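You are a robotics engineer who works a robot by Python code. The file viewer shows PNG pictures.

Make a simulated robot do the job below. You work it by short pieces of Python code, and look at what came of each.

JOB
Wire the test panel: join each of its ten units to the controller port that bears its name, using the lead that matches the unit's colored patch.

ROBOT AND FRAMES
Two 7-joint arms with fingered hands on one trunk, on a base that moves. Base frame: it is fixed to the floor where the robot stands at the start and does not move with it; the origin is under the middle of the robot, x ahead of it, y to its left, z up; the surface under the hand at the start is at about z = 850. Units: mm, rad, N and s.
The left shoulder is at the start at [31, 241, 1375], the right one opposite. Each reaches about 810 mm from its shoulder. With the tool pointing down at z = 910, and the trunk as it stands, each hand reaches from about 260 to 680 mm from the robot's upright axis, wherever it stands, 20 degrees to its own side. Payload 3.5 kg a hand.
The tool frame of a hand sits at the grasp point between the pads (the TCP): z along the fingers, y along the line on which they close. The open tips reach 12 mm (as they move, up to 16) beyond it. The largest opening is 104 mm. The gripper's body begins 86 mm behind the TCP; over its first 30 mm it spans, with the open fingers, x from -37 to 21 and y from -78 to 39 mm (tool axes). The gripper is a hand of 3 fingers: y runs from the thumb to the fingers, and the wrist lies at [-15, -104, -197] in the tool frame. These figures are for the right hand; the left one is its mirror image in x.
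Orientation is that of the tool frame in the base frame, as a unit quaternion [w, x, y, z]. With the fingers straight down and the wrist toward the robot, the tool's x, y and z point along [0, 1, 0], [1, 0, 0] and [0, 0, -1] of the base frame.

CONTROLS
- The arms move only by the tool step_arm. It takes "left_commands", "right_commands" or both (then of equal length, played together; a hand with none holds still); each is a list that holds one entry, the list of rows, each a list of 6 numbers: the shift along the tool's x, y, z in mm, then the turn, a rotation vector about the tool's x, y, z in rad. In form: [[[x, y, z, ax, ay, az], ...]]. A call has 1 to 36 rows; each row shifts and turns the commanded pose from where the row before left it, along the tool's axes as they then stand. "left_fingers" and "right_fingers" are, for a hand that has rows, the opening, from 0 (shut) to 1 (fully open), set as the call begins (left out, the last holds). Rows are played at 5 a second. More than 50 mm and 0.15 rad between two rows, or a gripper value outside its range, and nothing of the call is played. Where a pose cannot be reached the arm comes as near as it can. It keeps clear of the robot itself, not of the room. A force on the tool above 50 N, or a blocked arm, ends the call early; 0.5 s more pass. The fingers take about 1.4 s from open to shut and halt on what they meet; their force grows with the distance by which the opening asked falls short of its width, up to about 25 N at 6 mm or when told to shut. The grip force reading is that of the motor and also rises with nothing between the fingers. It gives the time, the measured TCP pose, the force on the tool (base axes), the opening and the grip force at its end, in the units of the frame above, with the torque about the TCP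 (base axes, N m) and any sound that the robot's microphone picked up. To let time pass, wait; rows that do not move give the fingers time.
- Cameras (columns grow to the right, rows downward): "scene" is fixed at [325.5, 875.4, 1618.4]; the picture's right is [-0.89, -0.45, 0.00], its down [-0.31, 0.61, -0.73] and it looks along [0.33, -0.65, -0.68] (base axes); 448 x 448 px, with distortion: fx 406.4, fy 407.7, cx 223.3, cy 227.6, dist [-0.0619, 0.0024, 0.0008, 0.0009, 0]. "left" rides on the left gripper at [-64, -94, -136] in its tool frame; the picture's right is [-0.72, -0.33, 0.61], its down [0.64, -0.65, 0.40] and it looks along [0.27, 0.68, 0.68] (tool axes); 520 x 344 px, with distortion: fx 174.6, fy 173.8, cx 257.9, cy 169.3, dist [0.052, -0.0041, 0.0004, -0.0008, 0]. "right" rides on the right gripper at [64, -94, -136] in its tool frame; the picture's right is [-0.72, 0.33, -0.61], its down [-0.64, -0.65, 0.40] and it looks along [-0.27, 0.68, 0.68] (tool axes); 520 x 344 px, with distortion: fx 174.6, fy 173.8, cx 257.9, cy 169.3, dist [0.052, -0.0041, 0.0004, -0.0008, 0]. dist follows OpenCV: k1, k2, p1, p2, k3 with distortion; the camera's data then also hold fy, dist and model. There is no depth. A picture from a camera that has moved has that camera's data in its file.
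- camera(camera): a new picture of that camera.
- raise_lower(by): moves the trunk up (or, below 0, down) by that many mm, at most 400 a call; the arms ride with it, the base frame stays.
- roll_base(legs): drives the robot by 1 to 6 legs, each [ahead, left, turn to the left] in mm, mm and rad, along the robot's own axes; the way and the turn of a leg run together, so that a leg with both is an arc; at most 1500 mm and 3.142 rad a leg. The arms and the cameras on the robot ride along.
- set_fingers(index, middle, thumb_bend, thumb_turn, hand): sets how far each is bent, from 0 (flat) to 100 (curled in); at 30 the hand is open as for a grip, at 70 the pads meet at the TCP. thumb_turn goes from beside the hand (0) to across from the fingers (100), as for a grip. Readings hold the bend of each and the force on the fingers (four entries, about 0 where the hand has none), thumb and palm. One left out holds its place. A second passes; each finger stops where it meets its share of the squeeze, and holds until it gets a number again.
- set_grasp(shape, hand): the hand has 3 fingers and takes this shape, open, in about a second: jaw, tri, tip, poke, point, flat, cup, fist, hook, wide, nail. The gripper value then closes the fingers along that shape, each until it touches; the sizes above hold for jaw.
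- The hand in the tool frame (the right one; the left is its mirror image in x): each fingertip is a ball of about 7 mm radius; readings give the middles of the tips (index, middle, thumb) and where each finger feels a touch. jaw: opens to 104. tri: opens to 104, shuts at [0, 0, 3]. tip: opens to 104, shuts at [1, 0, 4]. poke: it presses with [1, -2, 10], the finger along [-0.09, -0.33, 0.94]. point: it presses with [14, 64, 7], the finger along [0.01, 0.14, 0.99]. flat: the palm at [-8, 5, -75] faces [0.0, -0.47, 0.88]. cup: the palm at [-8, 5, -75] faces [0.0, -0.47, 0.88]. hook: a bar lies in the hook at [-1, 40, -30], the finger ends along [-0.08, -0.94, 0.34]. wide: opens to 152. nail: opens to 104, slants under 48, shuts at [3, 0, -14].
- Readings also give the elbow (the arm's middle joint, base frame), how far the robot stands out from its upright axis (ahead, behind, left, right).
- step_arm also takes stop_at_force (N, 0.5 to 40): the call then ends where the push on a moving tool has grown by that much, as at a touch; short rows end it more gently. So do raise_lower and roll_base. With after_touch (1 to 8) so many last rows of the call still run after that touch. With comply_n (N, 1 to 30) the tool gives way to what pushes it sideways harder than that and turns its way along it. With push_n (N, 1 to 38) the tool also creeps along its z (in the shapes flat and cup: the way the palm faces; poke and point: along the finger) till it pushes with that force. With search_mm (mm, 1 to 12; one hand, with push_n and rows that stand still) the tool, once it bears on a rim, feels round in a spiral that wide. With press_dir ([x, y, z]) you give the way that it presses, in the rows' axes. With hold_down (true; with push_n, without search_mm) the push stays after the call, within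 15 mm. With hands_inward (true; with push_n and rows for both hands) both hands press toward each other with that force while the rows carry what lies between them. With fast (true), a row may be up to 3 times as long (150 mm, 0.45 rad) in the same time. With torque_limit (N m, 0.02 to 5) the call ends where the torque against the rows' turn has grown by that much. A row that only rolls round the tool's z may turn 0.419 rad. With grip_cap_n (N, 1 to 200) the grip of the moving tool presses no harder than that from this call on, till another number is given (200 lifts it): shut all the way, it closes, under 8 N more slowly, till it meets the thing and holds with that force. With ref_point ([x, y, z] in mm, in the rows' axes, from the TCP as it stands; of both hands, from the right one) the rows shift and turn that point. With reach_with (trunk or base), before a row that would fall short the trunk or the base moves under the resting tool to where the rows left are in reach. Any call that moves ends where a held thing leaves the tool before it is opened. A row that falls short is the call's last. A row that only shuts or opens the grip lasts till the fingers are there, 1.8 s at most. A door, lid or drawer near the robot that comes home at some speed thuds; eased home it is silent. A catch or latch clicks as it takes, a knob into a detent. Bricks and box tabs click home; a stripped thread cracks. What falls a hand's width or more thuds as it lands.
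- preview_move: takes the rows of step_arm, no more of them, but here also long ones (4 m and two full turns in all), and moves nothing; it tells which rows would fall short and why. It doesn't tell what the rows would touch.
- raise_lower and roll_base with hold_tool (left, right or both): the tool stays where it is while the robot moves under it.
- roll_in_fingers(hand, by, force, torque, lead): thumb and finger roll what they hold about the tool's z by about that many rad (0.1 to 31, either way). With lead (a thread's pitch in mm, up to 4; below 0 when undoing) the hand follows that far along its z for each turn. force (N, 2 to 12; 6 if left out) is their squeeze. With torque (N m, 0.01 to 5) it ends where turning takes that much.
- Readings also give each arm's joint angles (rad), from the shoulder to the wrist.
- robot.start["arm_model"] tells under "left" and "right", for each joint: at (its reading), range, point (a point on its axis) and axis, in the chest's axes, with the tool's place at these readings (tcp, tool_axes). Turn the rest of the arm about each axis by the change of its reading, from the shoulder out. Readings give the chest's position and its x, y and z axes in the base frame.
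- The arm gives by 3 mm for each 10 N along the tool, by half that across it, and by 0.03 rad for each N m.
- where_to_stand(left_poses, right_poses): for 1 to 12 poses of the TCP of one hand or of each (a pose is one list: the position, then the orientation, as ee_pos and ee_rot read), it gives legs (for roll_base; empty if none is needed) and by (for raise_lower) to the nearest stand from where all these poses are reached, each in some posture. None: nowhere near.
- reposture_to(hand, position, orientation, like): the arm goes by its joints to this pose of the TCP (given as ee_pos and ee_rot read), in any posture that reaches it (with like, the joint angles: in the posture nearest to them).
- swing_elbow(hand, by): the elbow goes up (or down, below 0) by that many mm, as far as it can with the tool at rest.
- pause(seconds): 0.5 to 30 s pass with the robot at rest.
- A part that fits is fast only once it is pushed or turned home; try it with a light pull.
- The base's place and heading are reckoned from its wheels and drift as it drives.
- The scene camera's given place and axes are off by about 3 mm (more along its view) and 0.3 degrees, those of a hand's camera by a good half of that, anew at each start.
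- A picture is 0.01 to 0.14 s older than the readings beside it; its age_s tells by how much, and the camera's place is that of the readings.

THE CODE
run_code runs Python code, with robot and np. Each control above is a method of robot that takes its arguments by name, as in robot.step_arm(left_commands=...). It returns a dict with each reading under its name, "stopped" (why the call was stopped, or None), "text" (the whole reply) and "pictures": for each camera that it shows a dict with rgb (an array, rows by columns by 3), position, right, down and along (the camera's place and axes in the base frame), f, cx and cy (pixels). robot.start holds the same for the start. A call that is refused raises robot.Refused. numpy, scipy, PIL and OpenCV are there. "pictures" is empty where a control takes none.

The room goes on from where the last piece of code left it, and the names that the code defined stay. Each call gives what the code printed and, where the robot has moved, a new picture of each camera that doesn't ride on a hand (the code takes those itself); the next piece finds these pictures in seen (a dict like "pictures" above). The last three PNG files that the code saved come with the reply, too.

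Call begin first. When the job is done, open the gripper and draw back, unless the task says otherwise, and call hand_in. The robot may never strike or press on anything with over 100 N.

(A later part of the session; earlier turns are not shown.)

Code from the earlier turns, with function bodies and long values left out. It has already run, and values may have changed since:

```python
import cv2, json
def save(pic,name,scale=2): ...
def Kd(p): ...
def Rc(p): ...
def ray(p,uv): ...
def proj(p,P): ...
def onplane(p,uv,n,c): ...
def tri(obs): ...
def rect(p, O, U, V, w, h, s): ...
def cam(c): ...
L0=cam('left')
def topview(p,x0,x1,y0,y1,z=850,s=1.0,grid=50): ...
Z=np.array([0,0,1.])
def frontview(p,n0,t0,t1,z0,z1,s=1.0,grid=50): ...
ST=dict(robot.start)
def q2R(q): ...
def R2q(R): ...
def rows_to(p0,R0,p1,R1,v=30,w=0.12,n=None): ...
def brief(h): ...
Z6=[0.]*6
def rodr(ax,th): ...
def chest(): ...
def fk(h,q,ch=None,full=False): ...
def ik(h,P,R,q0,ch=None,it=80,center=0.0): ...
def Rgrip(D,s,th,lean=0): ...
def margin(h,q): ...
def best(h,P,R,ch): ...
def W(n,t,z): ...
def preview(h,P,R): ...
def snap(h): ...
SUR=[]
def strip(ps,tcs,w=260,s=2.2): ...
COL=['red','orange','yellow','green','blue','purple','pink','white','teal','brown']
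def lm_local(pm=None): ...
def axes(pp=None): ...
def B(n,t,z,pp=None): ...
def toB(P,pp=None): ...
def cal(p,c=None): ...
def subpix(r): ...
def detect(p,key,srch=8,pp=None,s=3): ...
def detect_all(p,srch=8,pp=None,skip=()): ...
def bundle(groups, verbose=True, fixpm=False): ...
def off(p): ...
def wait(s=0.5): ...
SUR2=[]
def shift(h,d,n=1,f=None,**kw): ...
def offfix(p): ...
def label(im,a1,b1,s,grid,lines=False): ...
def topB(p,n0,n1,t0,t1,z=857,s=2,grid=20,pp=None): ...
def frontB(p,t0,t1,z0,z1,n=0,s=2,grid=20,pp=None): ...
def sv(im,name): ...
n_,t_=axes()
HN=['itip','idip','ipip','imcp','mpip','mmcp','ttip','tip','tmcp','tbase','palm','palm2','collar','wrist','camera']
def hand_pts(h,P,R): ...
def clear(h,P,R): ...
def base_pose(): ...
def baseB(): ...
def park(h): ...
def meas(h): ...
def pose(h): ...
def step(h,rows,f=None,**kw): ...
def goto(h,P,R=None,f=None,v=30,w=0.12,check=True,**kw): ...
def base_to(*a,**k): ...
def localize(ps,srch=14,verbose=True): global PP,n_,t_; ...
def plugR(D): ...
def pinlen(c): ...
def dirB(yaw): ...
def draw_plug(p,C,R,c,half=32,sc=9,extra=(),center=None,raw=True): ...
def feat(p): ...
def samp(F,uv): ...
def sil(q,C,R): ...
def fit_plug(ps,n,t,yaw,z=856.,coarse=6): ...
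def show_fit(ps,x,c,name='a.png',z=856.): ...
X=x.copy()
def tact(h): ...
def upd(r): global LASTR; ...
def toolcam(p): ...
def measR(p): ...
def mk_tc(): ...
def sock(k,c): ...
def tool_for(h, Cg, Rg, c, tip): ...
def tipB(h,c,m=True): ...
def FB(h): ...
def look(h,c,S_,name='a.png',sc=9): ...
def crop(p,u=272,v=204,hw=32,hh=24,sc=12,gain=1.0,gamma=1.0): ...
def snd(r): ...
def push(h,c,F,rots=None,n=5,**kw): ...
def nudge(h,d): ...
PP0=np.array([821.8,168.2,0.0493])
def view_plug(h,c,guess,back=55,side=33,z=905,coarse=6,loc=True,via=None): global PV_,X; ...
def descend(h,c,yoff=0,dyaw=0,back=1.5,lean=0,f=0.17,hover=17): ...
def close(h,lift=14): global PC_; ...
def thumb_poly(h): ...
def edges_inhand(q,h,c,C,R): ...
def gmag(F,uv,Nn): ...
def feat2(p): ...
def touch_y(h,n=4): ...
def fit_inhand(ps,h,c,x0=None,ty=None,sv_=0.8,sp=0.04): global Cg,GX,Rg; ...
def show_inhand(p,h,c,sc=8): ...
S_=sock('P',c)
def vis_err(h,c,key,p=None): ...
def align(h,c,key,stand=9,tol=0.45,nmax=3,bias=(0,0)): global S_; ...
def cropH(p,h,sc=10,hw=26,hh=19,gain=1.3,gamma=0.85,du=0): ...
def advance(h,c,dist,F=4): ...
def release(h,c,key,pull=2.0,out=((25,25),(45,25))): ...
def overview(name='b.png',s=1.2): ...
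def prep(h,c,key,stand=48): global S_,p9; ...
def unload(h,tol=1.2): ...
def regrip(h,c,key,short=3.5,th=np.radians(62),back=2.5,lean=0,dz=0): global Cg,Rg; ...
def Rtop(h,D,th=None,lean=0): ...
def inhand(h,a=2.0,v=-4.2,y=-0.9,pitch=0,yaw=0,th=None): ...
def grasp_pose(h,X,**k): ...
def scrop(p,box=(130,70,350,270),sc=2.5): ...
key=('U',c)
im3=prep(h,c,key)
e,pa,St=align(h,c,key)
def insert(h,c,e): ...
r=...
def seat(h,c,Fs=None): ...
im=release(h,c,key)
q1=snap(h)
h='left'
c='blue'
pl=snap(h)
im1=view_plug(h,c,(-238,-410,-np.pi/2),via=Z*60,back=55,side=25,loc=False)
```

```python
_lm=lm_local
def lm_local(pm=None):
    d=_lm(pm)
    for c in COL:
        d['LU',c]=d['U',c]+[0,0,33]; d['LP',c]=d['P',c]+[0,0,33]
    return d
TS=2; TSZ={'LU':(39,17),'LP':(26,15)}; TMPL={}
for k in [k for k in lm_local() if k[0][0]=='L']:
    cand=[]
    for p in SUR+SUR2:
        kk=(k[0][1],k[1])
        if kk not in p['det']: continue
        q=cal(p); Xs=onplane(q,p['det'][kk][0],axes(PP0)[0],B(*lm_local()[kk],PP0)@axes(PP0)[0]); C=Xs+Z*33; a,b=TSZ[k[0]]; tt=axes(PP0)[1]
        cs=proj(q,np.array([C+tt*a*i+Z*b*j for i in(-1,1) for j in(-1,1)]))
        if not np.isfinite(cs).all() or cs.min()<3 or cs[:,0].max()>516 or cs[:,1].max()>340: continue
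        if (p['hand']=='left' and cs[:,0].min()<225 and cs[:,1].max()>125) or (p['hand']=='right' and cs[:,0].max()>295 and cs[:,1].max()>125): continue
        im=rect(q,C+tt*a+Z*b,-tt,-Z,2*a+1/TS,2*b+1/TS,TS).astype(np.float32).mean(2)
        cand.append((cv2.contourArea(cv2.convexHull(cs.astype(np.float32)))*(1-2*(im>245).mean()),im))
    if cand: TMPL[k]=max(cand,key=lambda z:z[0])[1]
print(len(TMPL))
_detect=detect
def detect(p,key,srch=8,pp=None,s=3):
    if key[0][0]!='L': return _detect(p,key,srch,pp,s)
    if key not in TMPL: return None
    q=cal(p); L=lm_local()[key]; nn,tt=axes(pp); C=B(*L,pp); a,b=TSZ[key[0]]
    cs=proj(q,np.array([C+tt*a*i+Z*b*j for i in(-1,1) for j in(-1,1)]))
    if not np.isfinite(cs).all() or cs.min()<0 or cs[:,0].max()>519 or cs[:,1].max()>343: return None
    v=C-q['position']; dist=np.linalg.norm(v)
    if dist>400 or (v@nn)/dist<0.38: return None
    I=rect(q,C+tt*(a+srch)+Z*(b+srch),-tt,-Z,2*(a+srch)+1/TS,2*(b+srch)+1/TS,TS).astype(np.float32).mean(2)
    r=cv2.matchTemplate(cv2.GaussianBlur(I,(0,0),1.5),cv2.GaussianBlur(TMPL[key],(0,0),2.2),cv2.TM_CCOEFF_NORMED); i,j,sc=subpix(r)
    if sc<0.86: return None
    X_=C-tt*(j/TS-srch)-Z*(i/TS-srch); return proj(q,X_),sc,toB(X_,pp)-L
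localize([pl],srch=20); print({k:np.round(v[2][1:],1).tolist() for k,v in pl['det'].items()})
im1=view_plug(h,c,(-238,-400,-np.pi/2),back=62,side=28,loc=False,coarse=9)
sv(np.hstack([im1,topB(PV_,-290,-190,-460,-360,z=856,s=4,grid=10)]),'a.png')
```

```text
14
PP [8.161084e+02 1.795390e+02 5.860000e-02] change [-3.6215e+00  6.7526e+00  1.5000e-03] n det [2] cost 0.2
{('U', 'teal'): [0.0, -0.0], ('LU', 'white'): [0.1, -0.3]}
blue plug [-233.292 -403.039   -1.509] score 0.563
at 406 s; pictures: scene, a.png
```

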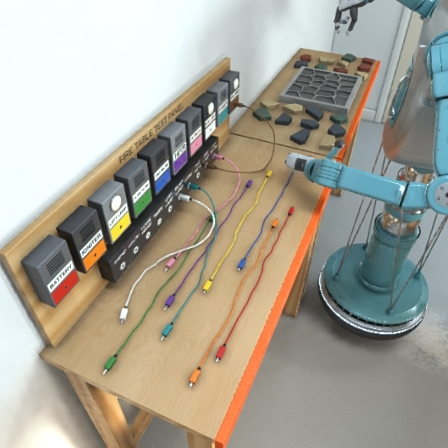

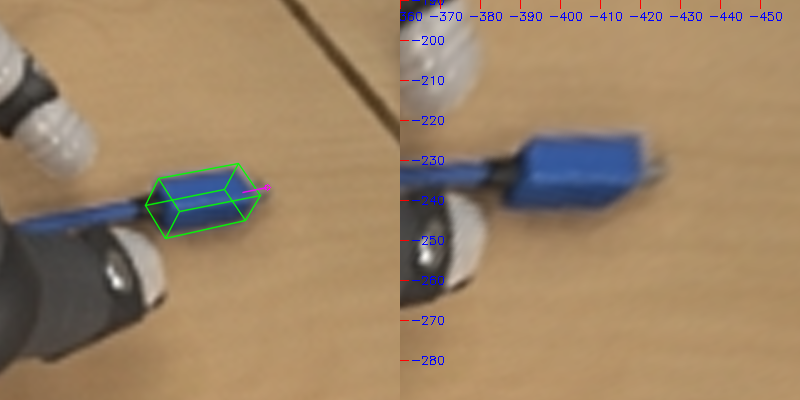

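```python
X[2]=-1.545
im1=descend(h,c,back=2.5); im2=close(h)
assert 6<ST[h+'_opening']<12
shift(h,Z*30-n_*15,n=3)
goto(h,B(-270,-340,980),v=20)
goto(h,B(-190,-200,1010),Rtop(h,dirB(-0.9)),v=20)
base_to(-470)
goto(h,B(-110,-140,970),Rtop(h,dirB(-0.1)),v=20)
key=('P',c); im3=prep(h,c,key)
e,pa,St=align(h,c,key)
sv(np.hstack([im2[:380],im3[:380,384:],cropH(pa,h,du=4)]),'a.png')
```

```text
down at [-231.9 -396.4  861.3] aim [-232.4 -397.5  860.9] True
 tips [-0.5, 15.9, 3.8] [-0.9, -16.9, 3.6] ff [0.3, 0.1, 0.1, 0.1, 0.6, 0.0] touch [[5.3, 16.9, 11.2], None, [5.1, -18.6, 12.0]]
open 5.9
 tips [-2.0, 9.5, 3.4] [-1.2, -12.2, 2.5] ff [10.8, 0.0, 0.2, 0.0, 10.9, 0.0] touch [[-1.6, 4.9, 4.6], None, [-0.4, -6.9, 2.2]]
 tips [-2.0, 9.5, 3.4] [-1.2, -12.2, 2.5] ff [10.6, 0.1, 0.0, 0.1, 10.5, 0.0] touch [[-1.3, 4.7, 4.5], None, [-1.4, -7.3, 3.4]]
open 5.8 F [-0.2 -0.3 -0.3]
Traceback (most recent call last):
  File "code68", line 4, in <module>
    assert 6<ST[h+'_opening']<12
           ^^^^^^^^^^^^^^^^^^^^^
AssertionError
at 414 s; pictures: scene
```

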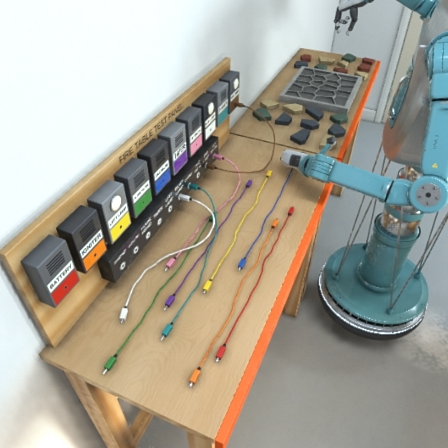

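```python
def held(h):
    r=wait(); t=r.get(h+'_touch'); return bool(t and t[0] and t[2] and 9.8<t[0][1]-t[2][1]<15)
assert held(h)
shift(h,Z*30-n_*15,n=3)
goto(h,B(-270,-340,980),v=20)
goto(h,B(-190,-200,1010),Rtop(h,dirB(-0.9)),v=20)
base_to(-490)
goto(h,B(-110,-140,970),Rtop(h,dirB(-0.1)),v=20)
key=('P',c); im3=prep(h,c,key)
e,pa,St=align(h,c,key)
sv(np.hstack([im2[:380],im3[:380,384:],cropH(pa,h,du=4)]),'a.png')
```

```text
base [-6.21846e+02 -4.96694e+02  9.00000e-03] None
PP [8.158462e+02 1.812013e+02 6.100000e-02] change [-0.2622  1.6623  0.0025] n det [14] cost 4.4
touch [-0.6 -1.1  3.4] [0.157, 0.084, -0.063, 1.752, -0.731, -1.072, 2.1]
inhand a,v,y [ 2.8 -2.8 -0.6] pitch,yaw deg [0.2 0.7] pts [35]
 err [ 8.91 -1.52 -0.84]
 err [8.12 0.51 0.16]
 err [8.02 0.43 0.36]
 err [8.   0.37 0.35]
at 430 s; pictures: scene, a.png
```

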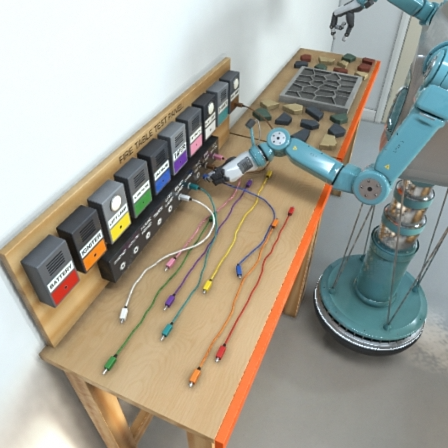

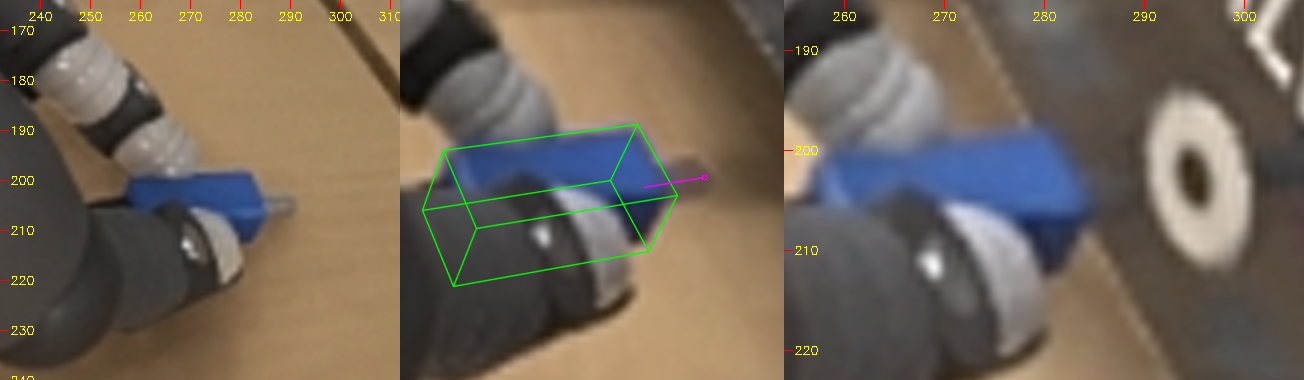

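```python
ok,im=insert(h,c,e)
if ok:
    im=release(h,c,key); goto(h,B(-220,-250,1080),Rgrip(t_,1,0)); park('left'); overview()
sv(im,'a.png')
```

```text
advance: tip [2.2 0.4 0.5] F [-0.6  0.7 -0.6] ff 12.5 True []
push 6 [5.9 1.6 1.8] [-4.1  1.1  0.6] 26.4 [] None
push 9 [ 6.  -0.4  1.8] [-7.5 -0.   1.3] 25.7 [] None
push 14 [9.7 0.1 1.6] [-9.5 -0.4  1.5] 26.0 ['heard: snap'] None
 tips [-1.2, 8.8, 4.5] [-1.5, -10.7, 3.0] ff [26.0, 0.0, 0.0, 0.1, 26.4, 0.0] touch [[-0.6, 5.5, 3.4], None, [-0.9, -5.4, 3.1]]
push 15 [10.6  1.1  1.1] [-12.7  -0.6   0.6] 26.8 [] None
snapped True
pull [ 2.2 -0.  -0.5] tip [ 7.9 -0.3 -0.7]
at 458 s; pictures: scene, b.png, a.png
```

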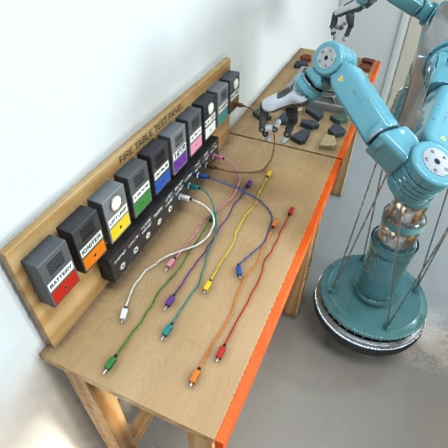

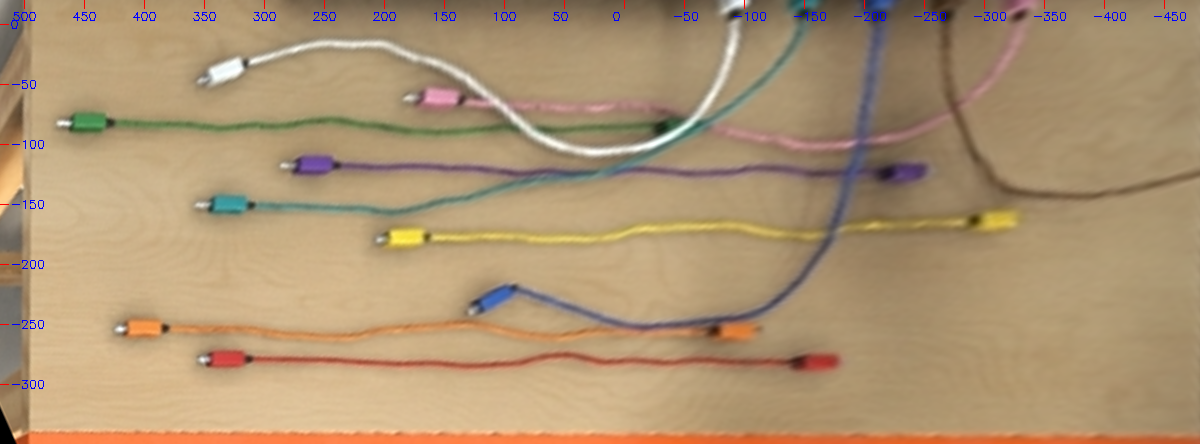

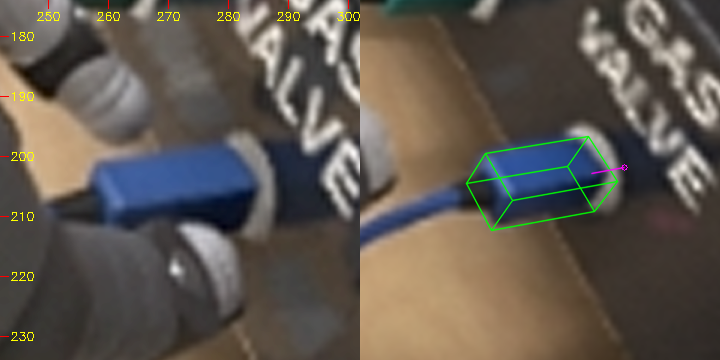

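```python
base_to(150)
pl=snap('left'); save(pl,'a.png',1.6)
print('wall corner',toB(onplane(L0,np.array([345,648])/2,Z,0),PP0))
for z in (250,300,350): print('bin rim',z,toB(onplane(L0,np.array([[487,605],[557,600],[525,655]])/2,Z,z),PP0).round())
print('bin foot',toB(onplane(L0,np.array([590,595])/2,Z,0),PP0))
print(toB(pl['position']))
```

```text
base [-6.14573e+02  1.59288e+02  1.20000e-02] None
wall corner [  62.09771522 2096.09297013    0.        ]
bin rim 250 [[-242.  960.  250.]
 [-340.  706.  250.]
 [-401.  871.  250.]]
bin rim 300 [[-256.  918.  300.]
 [-349.  676.  300.]
 [-408.  832.  300.]]
bin rim 350 [[-270.  875.  350.]
 [-359.  645.  350.]
 [-414.  794.  350.]]
bin foot [-334.21697574  731.57600164    0.        ]
[-315.05993283  483.11906641 1255.9       ]
at 462 s; pictures: scene, a.png
```

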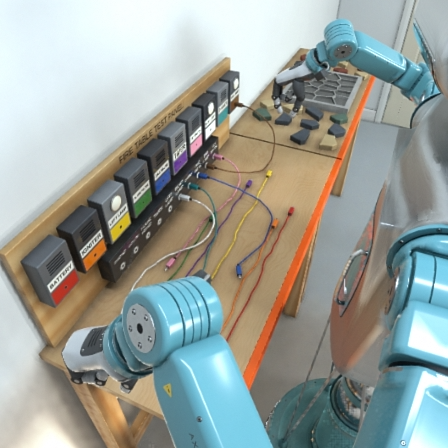

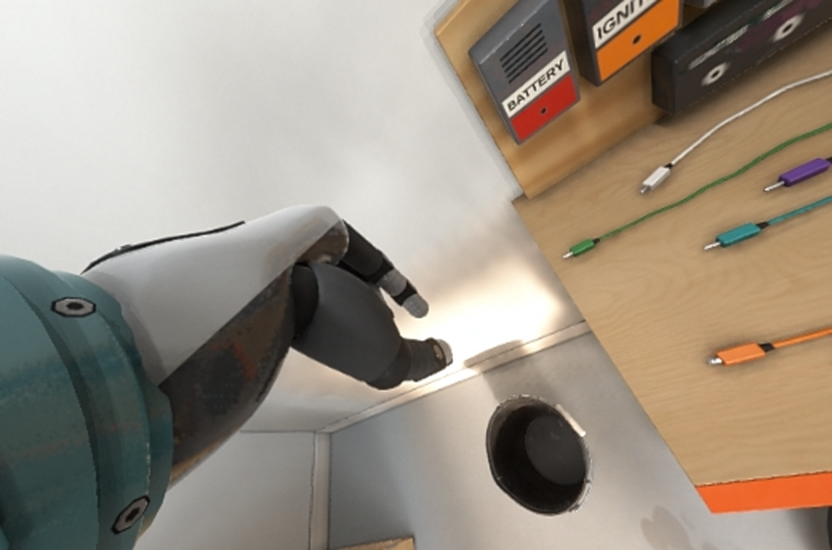

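```python
base_to(470)
h='right'; c='teal'
goto(h,B(-170,220,1010),Rtop(h,t_,np.radians(35)),f=0.17); pl=snap(h); localize([pl],srch=20)
def both(im1,w=50): 
    return np.hstack([im1,topB(PV_,X[0]-w,X[0]+w,X[1]-w,X[1]+w,z=856,s=200/w,grid=10)])
im1=view_plug(h,c,(-157,329,np.pi/2),via=Z*50,back=62,side=28,coarse=9)
sv(both(im1),'a.png'); print(ST['right_joint angles'],toB(ST['right_elbow']))
```

```text
base [-6.19418e+02  4.75072e+02  3.00000e-03] None
PP [8.196657e+02 1.794527e+02 6.750000e-02] change [ 3.8195 -1.7486  0.0064] n det [8] cost 0.7
PP [8.210114e+02 1.795366e+02 6.900000e-02] change [1.3456 0.0839 0.0015] n det [12] cost 3.2
teal plug [-157.648  333.78     1.491] score 0.534
[-0.016, 0.609, -0.07, 1.766, 1.445, -0.808, 0.168] [-569.92755375   67.30685669 1024.1       ]
at 469 s; pictures: scene, a.png
```

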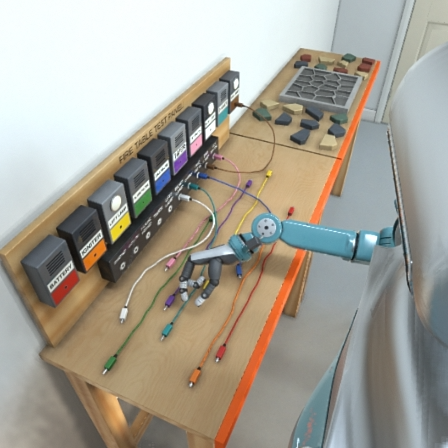

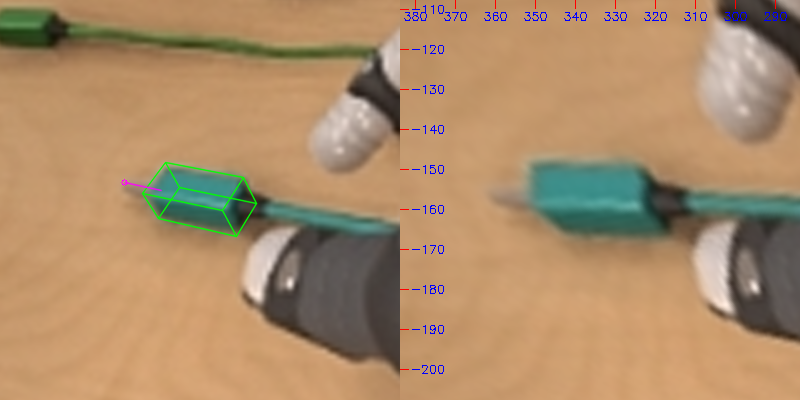

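```python
X[2]=1.555
im1=descend(h,c,back=2.5); im2=close(h)
assert held(h)
goto(h,B(-170,290,980),v=20)
goto(h,B(-150,200,1070),Rtop(h,dirB(0.8)),v=20)
goto(h,B(-110,130,1130),Rtop(h,n_),v=20); s1=snap('scene')
base_to(250); s2=snap('scene')
base_to(10); s3=snap('scene'); print(toB(pose(h)[0]),held(h))
sv(np.hstack([scrop(s,sc=2.2) for s in(s1,s2,s3)]),'a.png')
```

```text
down at [-157.   327.4  861.2] aim [-157.3  328.2  860.9] True
 tips [1.3, 11.4, 2.0] [0.8, -12.4, 1.7] ff [4.8, 0.0, 0.1, 0.0, 5.0, 0.0] touch [[0.8, 6.0, 2.1], None, [0.9, -5.7, 2.3]]
open 10.5
 tips [1.0, 11.0, 3.0] [1.3, -11.2, 1.6] ff [9.3, 0.0, 0.0, 0.0, 9.4, 0.1] touch [[1.4, 5.8, 2.4], None, [0.7, -6.0, 1.6]]
 tips [1.3, 10.0, 3.4] [1.3, -11.2, 1.6] ff [9.6, 0.1, 0.0, 0.0, 9.6, 0.1] touch [[1.2, 5.9, 3.5], None, [0.7, -6.1, 1.5]]
open 10.8 F [ 0.3 -0.  -0.2]
base [-6.22397e+02  2.49457e+02  1.00000e-03] None
base [-6.19198e+02  4.15300e+00  1.00000e-03] None
[-104.40515108 -340.14927913 1129.3       ] True
at 487 s; pictures: scene, a.png
```

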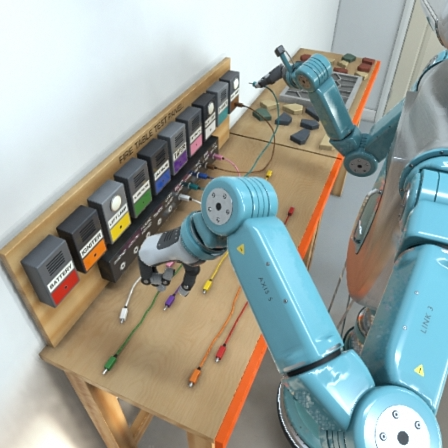

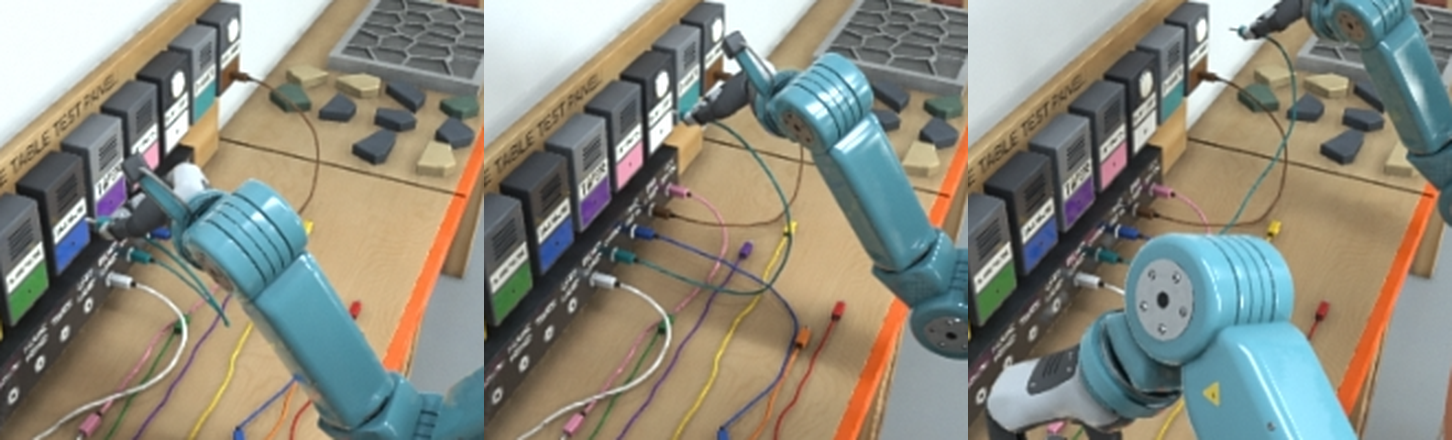

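```python
key=('U',c); im3=prep(h,c,key)
e,pa,St=align(h,c,key)
sv(np.hstack([im1[:380],im3[:380],cropH(pa,h,du=4)]),'a.png')
```

```text
PP [8.198965e+02 1.833626e+02 7.010000e-02] change [-1.1148e+00  3.8259e+00  1.1000e-03] n det [3] cost 2.1
touch [1.3 0.1 2.8] [0.29, 0.208, -0.208, 2.021, -0.611, -1.48, 1.988]
inhand a,v,y [ 2.1 -5.5 -0.1] pitch,yaw deg [ 1.3 -0.6] pts [47]
 err [ 7.66  1.48 -2.69]
 err [8.33 0.12 0.27]
at 493 s; pictures: scene, a.png
```

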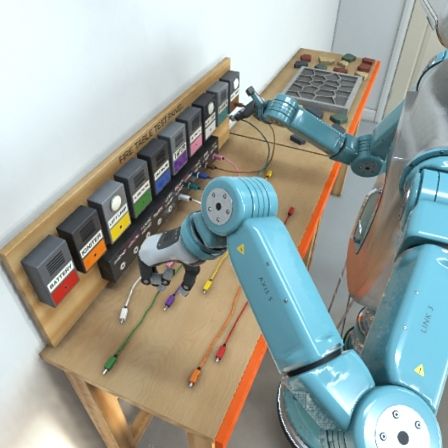

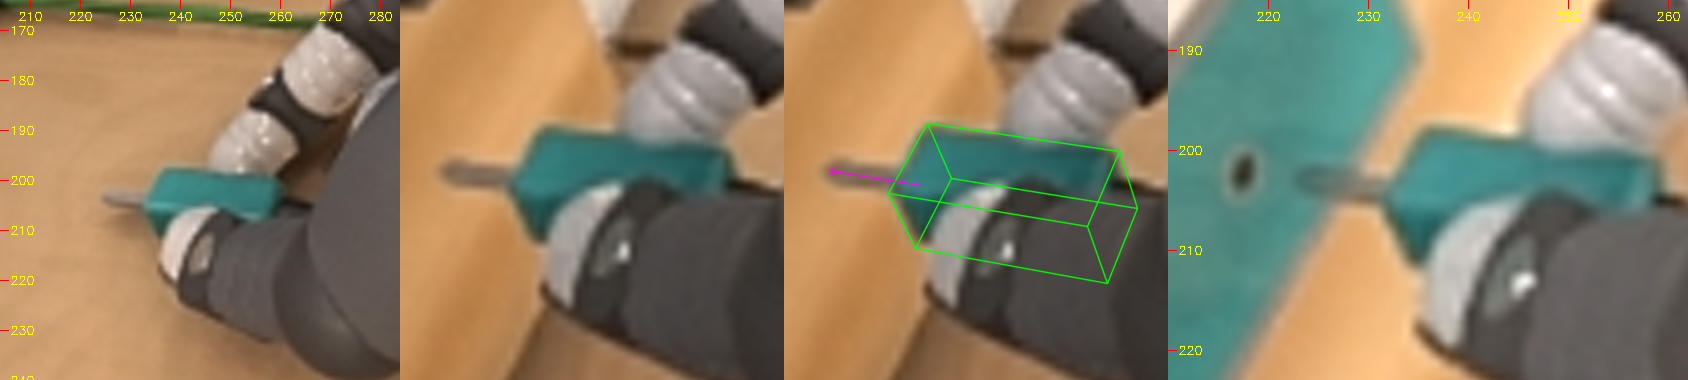

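```python
ok,im=insert(h,c,e)
if ok:
    im=np.hstack([im[:360],release(h,c,key)]); goto(h,B(-200,-250,1100),Rgrip(t_,1,0)); q1=snap(h); save(q1,'b.png',1.5)
sv(im,'a.png')
```

```text
advance: tip [-0.3  2.  -0.9] F [-1.7 -0.2 -0.1] ff 9.9 True []
push 6 [ 2.3  1.4 -0.8] [-4.   0.2  0.2] 21.7 [] None
snapped False
at 498 s; pictures: scene, a.png
```

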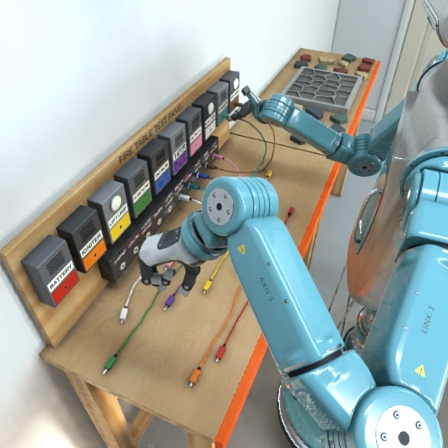

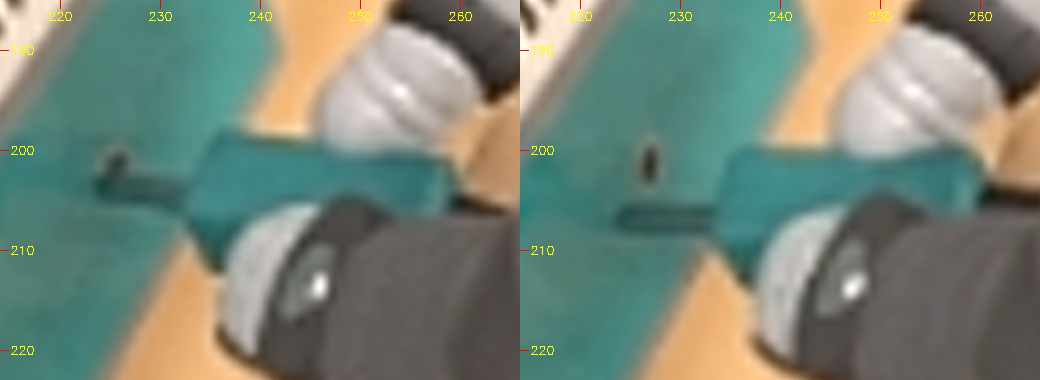

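```python
shift(h,-n_*8,n=3); shift(h,-n_*40,n=3)
ty=touch_y(h); p9=snap(h); localize([p9]); print(ty); tact(h)
gx=GX.copy()
for sp in (0.02,0.08):
    fit_inhand([p9],h,c,x0=[gx[0],gx[1],ty[1],0,0.1],sp=sp,sv_=0.5)
sv(show_inhand(p9,h,c,10),'a.png')
```

```text
PP [8.175475e+02 1.844535e+02 7.240000e-02] change [-2.349   1.0909  0.0024] n det [3] cost 1.6
[ 1.1    -0.4375  2.9875]
 tips [0.7, 10.0, 3.8] [-0.4, -12.5, 3.1] ff [9.6, 0.0, 0.0, 0.1, 9.7, 0.0] touch [[1.9, 4.8, 2.7], None, [1.1, -7.6, 2.9]]
inhand a,v,y [ 1.7 -5.6 -0.4] pitch,yaw deg [0.8 0.9] pts [46]
inhand a,v,y [ 1.5 -5.7 -0.4] pitch,yaw deg [1.7 1.4] pts [47]
at 503 s; pictures: scene, a.png
```

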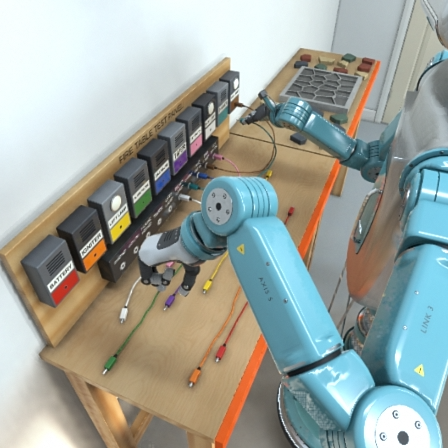

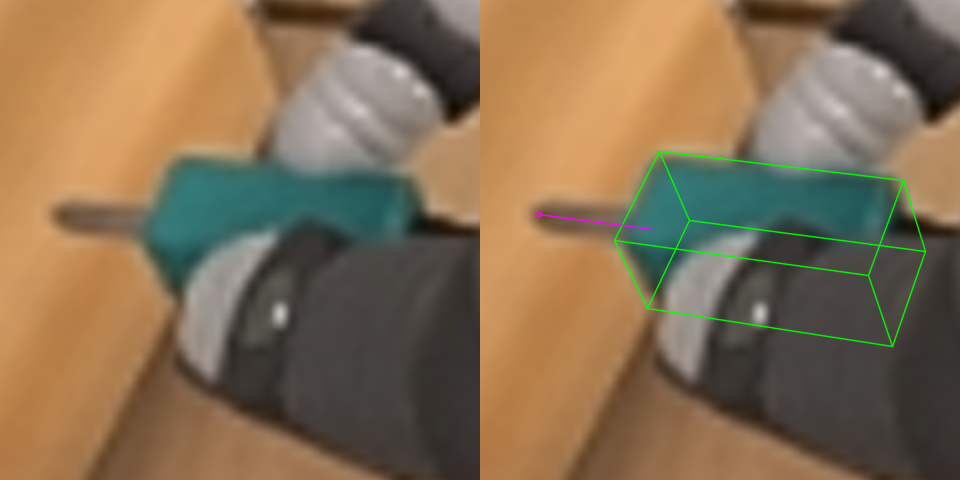

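```python
q=cal(pa); pts=onplane(q,np.array([[225.5,201.5],[223.6,203.3]]),n_,B(0,0,0)@n_); print('miss (t,z)',np.round(toB(pts[1])-toB(pts[0]),1))
def prep(h,c,key,stand=48,front=True,dz=25):
    global S_,p9,LOC
    L=toB(sock(*key)); sg=1 if h=='right' else -1; LOC=[]
    if front:
        goto(h,B(-stand-42,L[1],L[2]+dz+20),Rtop(h,dirB(sg*0.85))); wait(); LOC.append(snap(h)); localize(LOC,srch=16)
    goto(h,B(-stand-27,L[1],L[2]+7),Rtop(h,n_)); ty=touch_y(h); p9=snap(h); LOC.append(p9); localize(LOC); print('touch',np.round(ty,1),ST[h+'_joint angles'])
    fit_inhand([p9],h,c,ty=ty); S_=sock(*key)
    return show_inhand(p9,h,c,8)
im3=prep(h,c,key)
print([{k[0]+k[1][:3]:np.round(v[2][1:],1).tolist() for k,v in p['det'].items()} for p in LOC])
e,pa,St=align(h,c,key,stand=6)
sv(np.hstack([im3[:380,384:],cropH(pa,h,du=4)]),'a.png')
```

```text
miss (t,z) [-0.   3.8  1.3]
PP [8.197801e+02 1.825113e+02 6.880000e-02] change [ 2.2326 -1.9422 -0.0036] n det [8] cost 2.8
PP [8.192770e+02 1.832611e+02 7.020000e-02] change [-0.5031  0.7498  0.0013] n det [8, 3] cost 5.8
touch [1.  0.1 3. ] [0.302, 0.236, -0.243, 2.018, -0.597, -1.51, 2.026]
inhand a,v,y [ 1.9 -5.6 -0.2] pitch,yaw deg [3.8 0.4] pts [47]
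[{'Upur': [-0.8, -0.3], 'Upin': [-0.7, -0.4], 'Uwhi': [-0.7, -0.6], 'Utea': [-1.0, -0.9], 'LPblu': [0.1, -0.4], 'LPpin': [0.1, -0.8], 'LUwhi': [-0.6, -0.5], 'LPbro': [-0.0, -0.4]}, {'Uwhi': [1.1, -1.5], 'Utea': [1.2, -1.5], 'LPpin': [1.7, -1.4]}]
 err [ 4.85 -0.94 -0.45]
 err [ 4.78 -0.23  0.28]
at 512 s; pictures: scene, a.png
```

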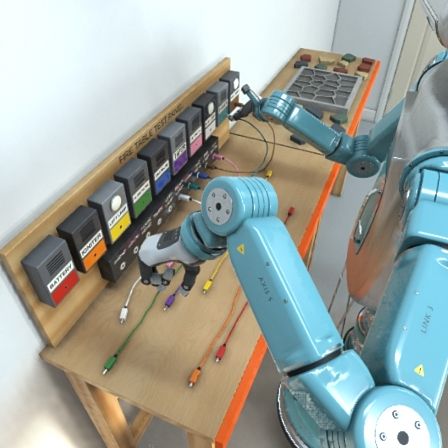

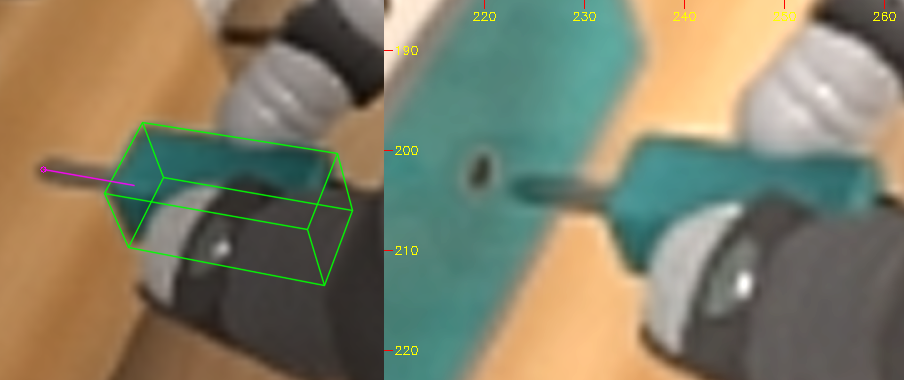

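```python
pb=advance(h,c,e[0]+8,F=3); sv(cropH(pb,h,du=4),'a.png')
```

```text
advance: tip [ 5.8 -0.4  0.9] F [-2.5  0.3 -0.7] ff 12.6 True []
at 516 s; pictures: scene, a.png
```

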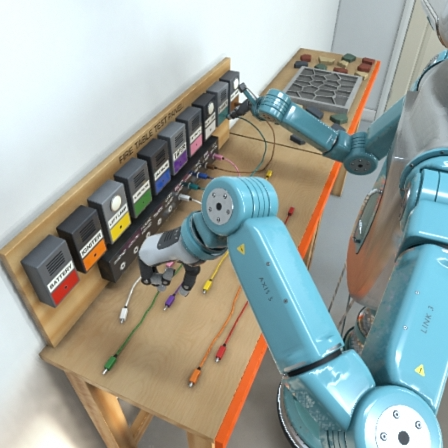

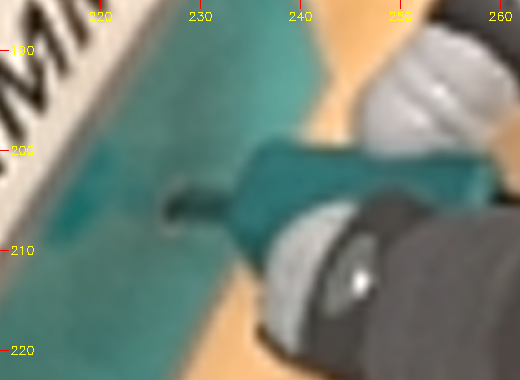

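```python
ok=seat(h,c); print(ok); tact(h); im=cropH(snap(h),h)
if ok:
    push(h,c,15,n=4)
    im=np.hstack([im[:360],release(h,c,key)]); goto(h,B(-200,-250,1100),Rgrip(t_,1,0)); q1=snap(h); save(q1,'b.png',1.5)
sv(im,'a.png')
```

```text
push 9 [ 5.8 -0.8  0.7] [-5.6 -0.3  0.4] 22.9 [] None
push 14 [ 9.4 -2.  -0.1] [-10.   -0.   -0.3] 23.6 [] None
push 17 [10.9 -1.3  0.7] [-15.4  -0.2  -0.4] 25.7 [] None
push 17 [11.7 -1.6  1.9] [-16.6  -0.5  -0.6] 25.8 [] None
False
 tips [1.0, 9.2, 2.7] [0.1, -10.0, 2.7] ff [25.8, 0.0, 0.0, 0.0, 24.8, 0.0] touch [[0.4, 6.8, 3.2], None, [0.4, -4.8, 1.8]]
at 522 s; pictures: scene, a.png
```

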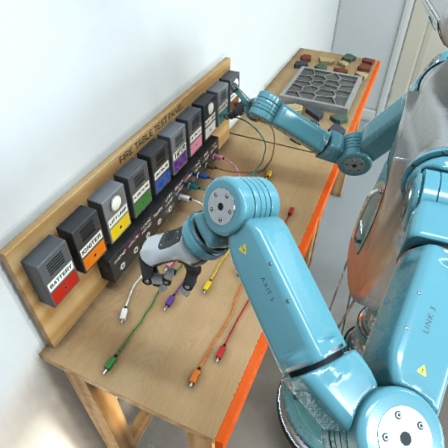

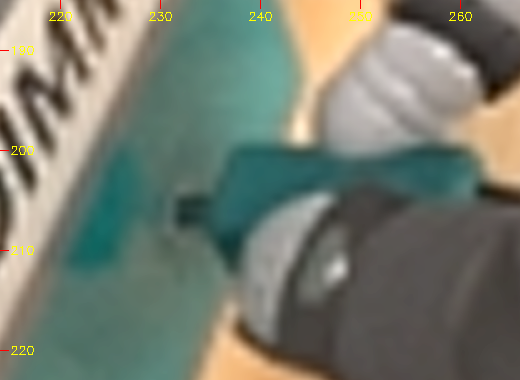

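```python
r=push(h,c,19,[-t_*0.02]*3,n=4); tact(h); ok=bool(snd(r))
im=cropH(snap(h),h); sv(im,'a.png')
```

```text
push 19 [15.5 -2.2  2.2] [-11.2  -0.7   0. ] 24.1 ['heard: snap'] None
 tips [1.0, 9.2, 2.7] [-2.4, -9.5, 1.7] ff [24.1, 0.0, 0.1, 0.1, 23.5, 0.0] touch [[0.2, 6.9, 2.7], None, [-2.1, -5.4, 2.5]]
at 523 s; pictures: scene, a.png
```

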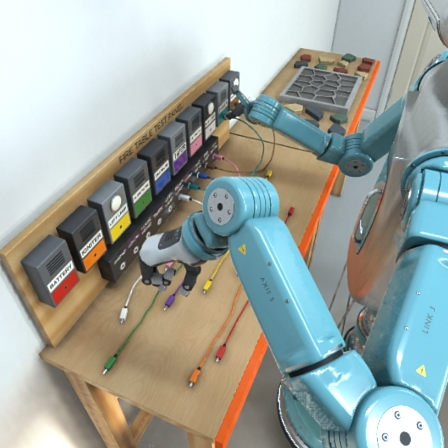

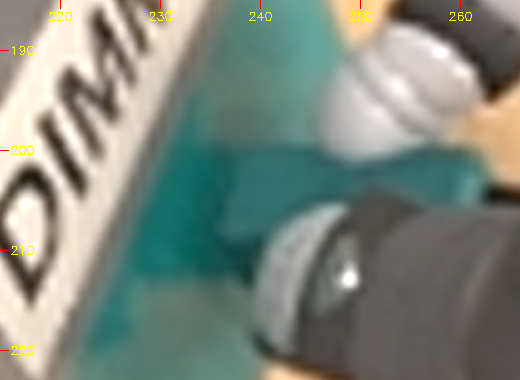

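```python
def seat(h,c,Fs=None):
    w=Z*(0.02 if h=='left' else -0.02)
    for F,rots,n in((9,[],6),(14,[w]*2,4),(17,[w]*2,4),(19,[-t_*0.02]*2,5)):
        r=push(h,c,F,rots,n=n)
        if any('snap' in s or 'click' in s for s in snd(r)): return True
    return False
fit_inhand.__defaults__=(None,None,0.8,0.025)
def clear(h,P,R):
    C,r=hand_pts(h,P,R); out=[]
    for nm,lo,hi in(('ctrl',(0,-288,887),(50,288,960)),('units',(0,-452,995),(50,452,1110)),('board',(45,-480,850),(90,480,1200))):
        d=np.linalg.norm(np.maximum(0,np.maximum(np.array(lo)-C,C-np.array(hi))),axis=1)-r; out.append('%s %.0f(%s)'%(nm,d.min(),HN[d.argmin()]))
    return ' '.join(out)
push(h,c,15,n=4)
im=release(h,c,key); goto(h,B(-200,-250,1100),Rgrip(t_,1,0)); q1=snap(h); save(q1,'b.png',1.5)
base_to(480); c='white'
goto(h,B(-130,250,1000),Rtop(h,t_,np.radians(35)),f=0.17); pl=snap(h); localize([pl],srch=20)
goto(h,B(-85,275,915),Rtop(h,t_,np.radians(35))); PV_=snap(h); localize([pl,PV_])
X,s=fit_plug([pl,PV_],-45,332,2.05,coarse=9); print(X,s)
im1=draw_plug(PV_,B(X[0],X[1],856),plugR(dirB(X[2])),c,half=40,sc=5,raw=False)
sv(np.hstack([im,both(im1)[:360]]),'a.png')
for th in (15,25,35,45,55):
    P,R=grasp_pose(h,X,th=np.radians(th),lean=0); print(th,clear(h,P,R))
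```

```text
push 15 [15.9 -2.2  1.9] [-14.7  -0.3   0.6] 25.2 [] None
pull [ 2.4  1.3 -0.3] tip [15.1 -2.5 -1.6]
base [-6.17949e+02  4.87062e+02 -1.10000e-02] None
PP [8.201474e+02 1.808265e+02 7.250000e-02] change [ 8.7040e-01 -2.4346e+00  2.3000e-03] n det [5] cost 1.3
PP [8.196197e+02 1.805032e+02 7.140000e-02] change [-0.5277 -0.3233 -0.0011] n det [5, 4] cost 2.2
[-48.1008048  336.9738267    1.93367839] 0.20659376680850983
15 ctrl 11(mmcp) units 25(palm) board 42(mmcp)
25 ctrl -4(mmcp) units 25(palm) board 37(mmcp)
35 ctrl -13(mmcp) units 31(palm) board 32(mmcp)
45 ctrl -14(mmcp) units 38(collar) board 28(mmcp)
55 ctrl -14(imcp) units 42(wrist) board 25(mmcp)
at 548 s; pictures: scene, b.png, a.png
```

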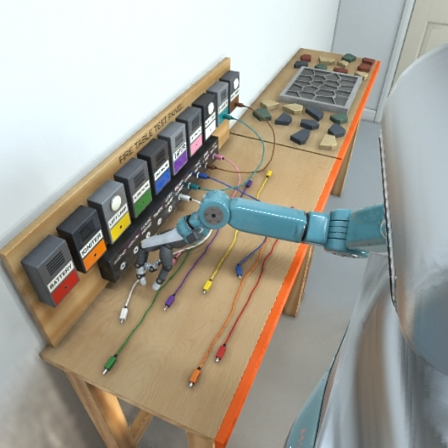

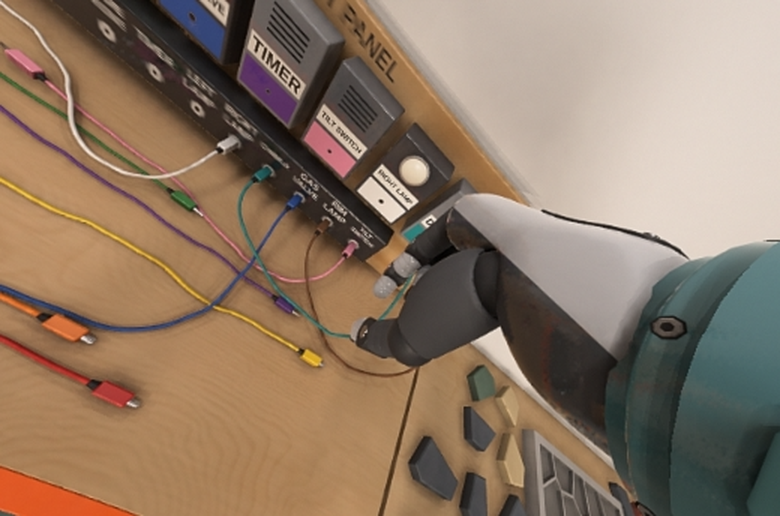

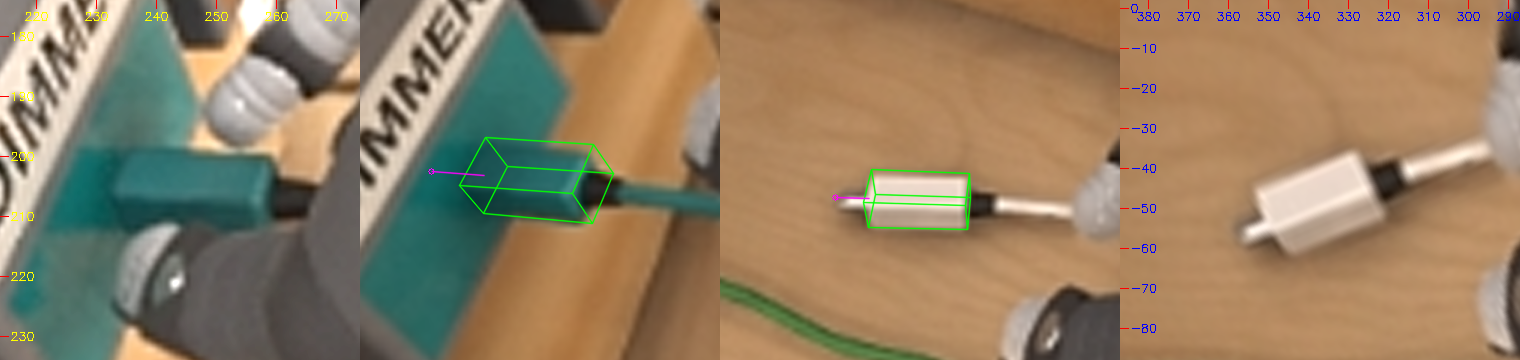

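```python
X[2]=1.95; TH=np.radians(15)
P,R=grasp_pose(h,X); goto(h,B(-85,320,915),R)
im1=descend(h,c,back=0); im2=close(h,lift=4)
assert held(h)
z0=pose(h)[0][2]
P,R=grasp_pose(h,np.array([-60,378,1.5]),back=0); P[2]=z0
goto(h,P,R,v=8,w=0.06,stop_at_force=3); print(FB(h))
shift(h,-Z*8,n=6,stop_at_force=2.5); step(h,[Z6]*4,f=0.22); shift(h,Z*35,n=4)
TH=np.radians(55)
im3=view_plug(h,c,(-60,378,np.pi/2),via=Z*20,back=62,side=28,coarse=9)
sv(np.hstack([im2,both(im3)]),'a.png')
P,R=grasp_pose(h,X); print(clear(h,P,R))
```

```text
down at [-46.9 336.  863.1] aim [-47.4 336.2 862.4] True
 tips [-0.4, 14.6, 3.5] [0.7, -16.3, 3.7] ff [0.1, 0.0, 0.1, 0.0, 0.1, 0.1] touch None
open 6.9
 tips [1.5, 10.1, 3.8] [-0.3, -12.0, 1.5] ff [22.9, 0.1, 0.1, 0.1, 23.1, 0.1] touch [[1.5, 5.8, 4.7], None, [0.9, -6.8, 2.1]]
 tips [1.5, 10.1, 3.8] [-0.3, -12.0, 1.5] ff [22.9, 0.0, 0.1, 0.0, 23.0, 0.0] touch [[1.3, 4.9, 4.2], None, [1.7, -6.9, 2.2]]
open 6.8 F [-0.2  0.2 -1.1]
[0.  0.  0.4]
PP [8.203459e+02 1.803086e+02 7.290000e-02] change [ 0.7262 -0.1946  0.0015] n det [5] cost 0.8
white plug [-60.792 381.881   1.488] score 0.216
ctrl 30(mmcp) units 74(imcp) board 64(ipip)
at 568 s; pictures: scene, a.png
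```

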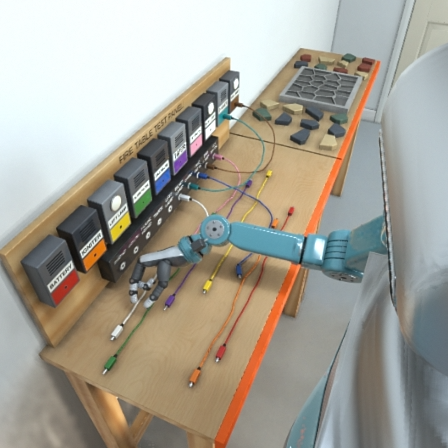

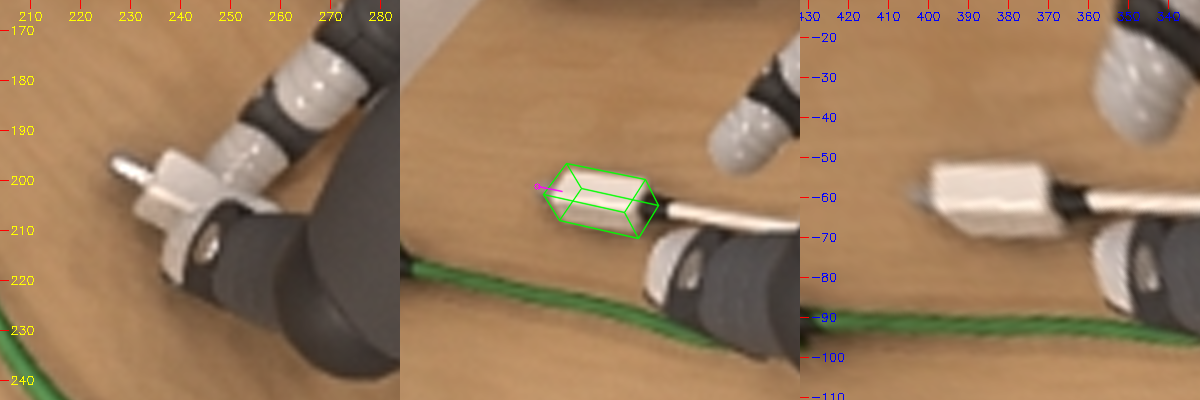

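```python
X[2]=1.55
im1=descend(h,c,back=2.5); im2=close(h)
assert held(h)
goto(h,B(-90,355,910),v=15)
goto(h,B(-140,290,990),v=20)
goto(h,B(-150,210,1070),Rtop(h,dirB(0.8)),v=20)
goto(h,B(-110,150,1130),Rtop(h,n_),v=20); s1=snap('scene')
base_to(300); s2=snap('scene')
base_to(100); print(toB(pose(h)[0]),held(h))
key=('U',c); im3=prep(h,c,key)
e,pa,St=align(h,c,key,stand=6)
sv(np.hstack([scrop(s2,sc=1.9),im3[:380,384:],cropH(pa,h,du=4,gain=1,gamma=1)]),'a.png')
```

```text
down at [-60.3 375.8 860.8] aim [-60.5 376.3 860.9] True
 tips [0.8, 16.4, 4.1] [0.9, -17.4, 3.0] ff [0.0, 0.0, 0.0, 0.0, 0.9, 0.0] touch [None, None, [-5.3, -17.7, 10.6]]
open 9.6
 tips [1.1, 8.6, 4.6] [-0.2, -12.2, 2.1] ff [10.1, 0.0, 0.1, 0.0, 10.2, 0.1] touch [[1.1, 4.9, 3.0], None, [0.5, -6.3, 3.3]]
 tips [1.1, 8.6, 4.6] [-0.2, -12.2, 2.1] ff [10.2, 0.0, 0.1, 0.1, 10.1, 0.0] touch [[1.4, 5.1, 3.6], None, [1.3, -7.2, 2.2]]
open 9.6 F [ 0.6  0.5 -0.2]
base [-6.18554e+02  3.16110e+02 -1.80000e-02] None
base [-6.20544e+02  1.00883e+02  5.00000e-03] None
[-106.98145534 -231.22701261 1126.9       ] True
PP [8.202888e+02 1.864918e+02 7.240000e-02] change [-5.7100e-02  6.1832e+00 -5.0000e-04] n det [8] cost 2.5
PP [8.204532e+02 1.862170e+02 7.430000e-02] change [ 0.1644 -0.2748  0.0019] n det [8, 4] cost 3.5
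touch [ 1.8 -0.9  3.4] [0.288, 0.19, -0.199, 2.018, -0.627, -1.48, 1.983]
inhand a,v,y [ 3.6 -4.9 -1.1] pitch,yaw deg [ 0.7 -0.1] pts [29]
 err [ 5.65 -0.27 -0.28]
at 597 s; pictures: scene, a.png
```

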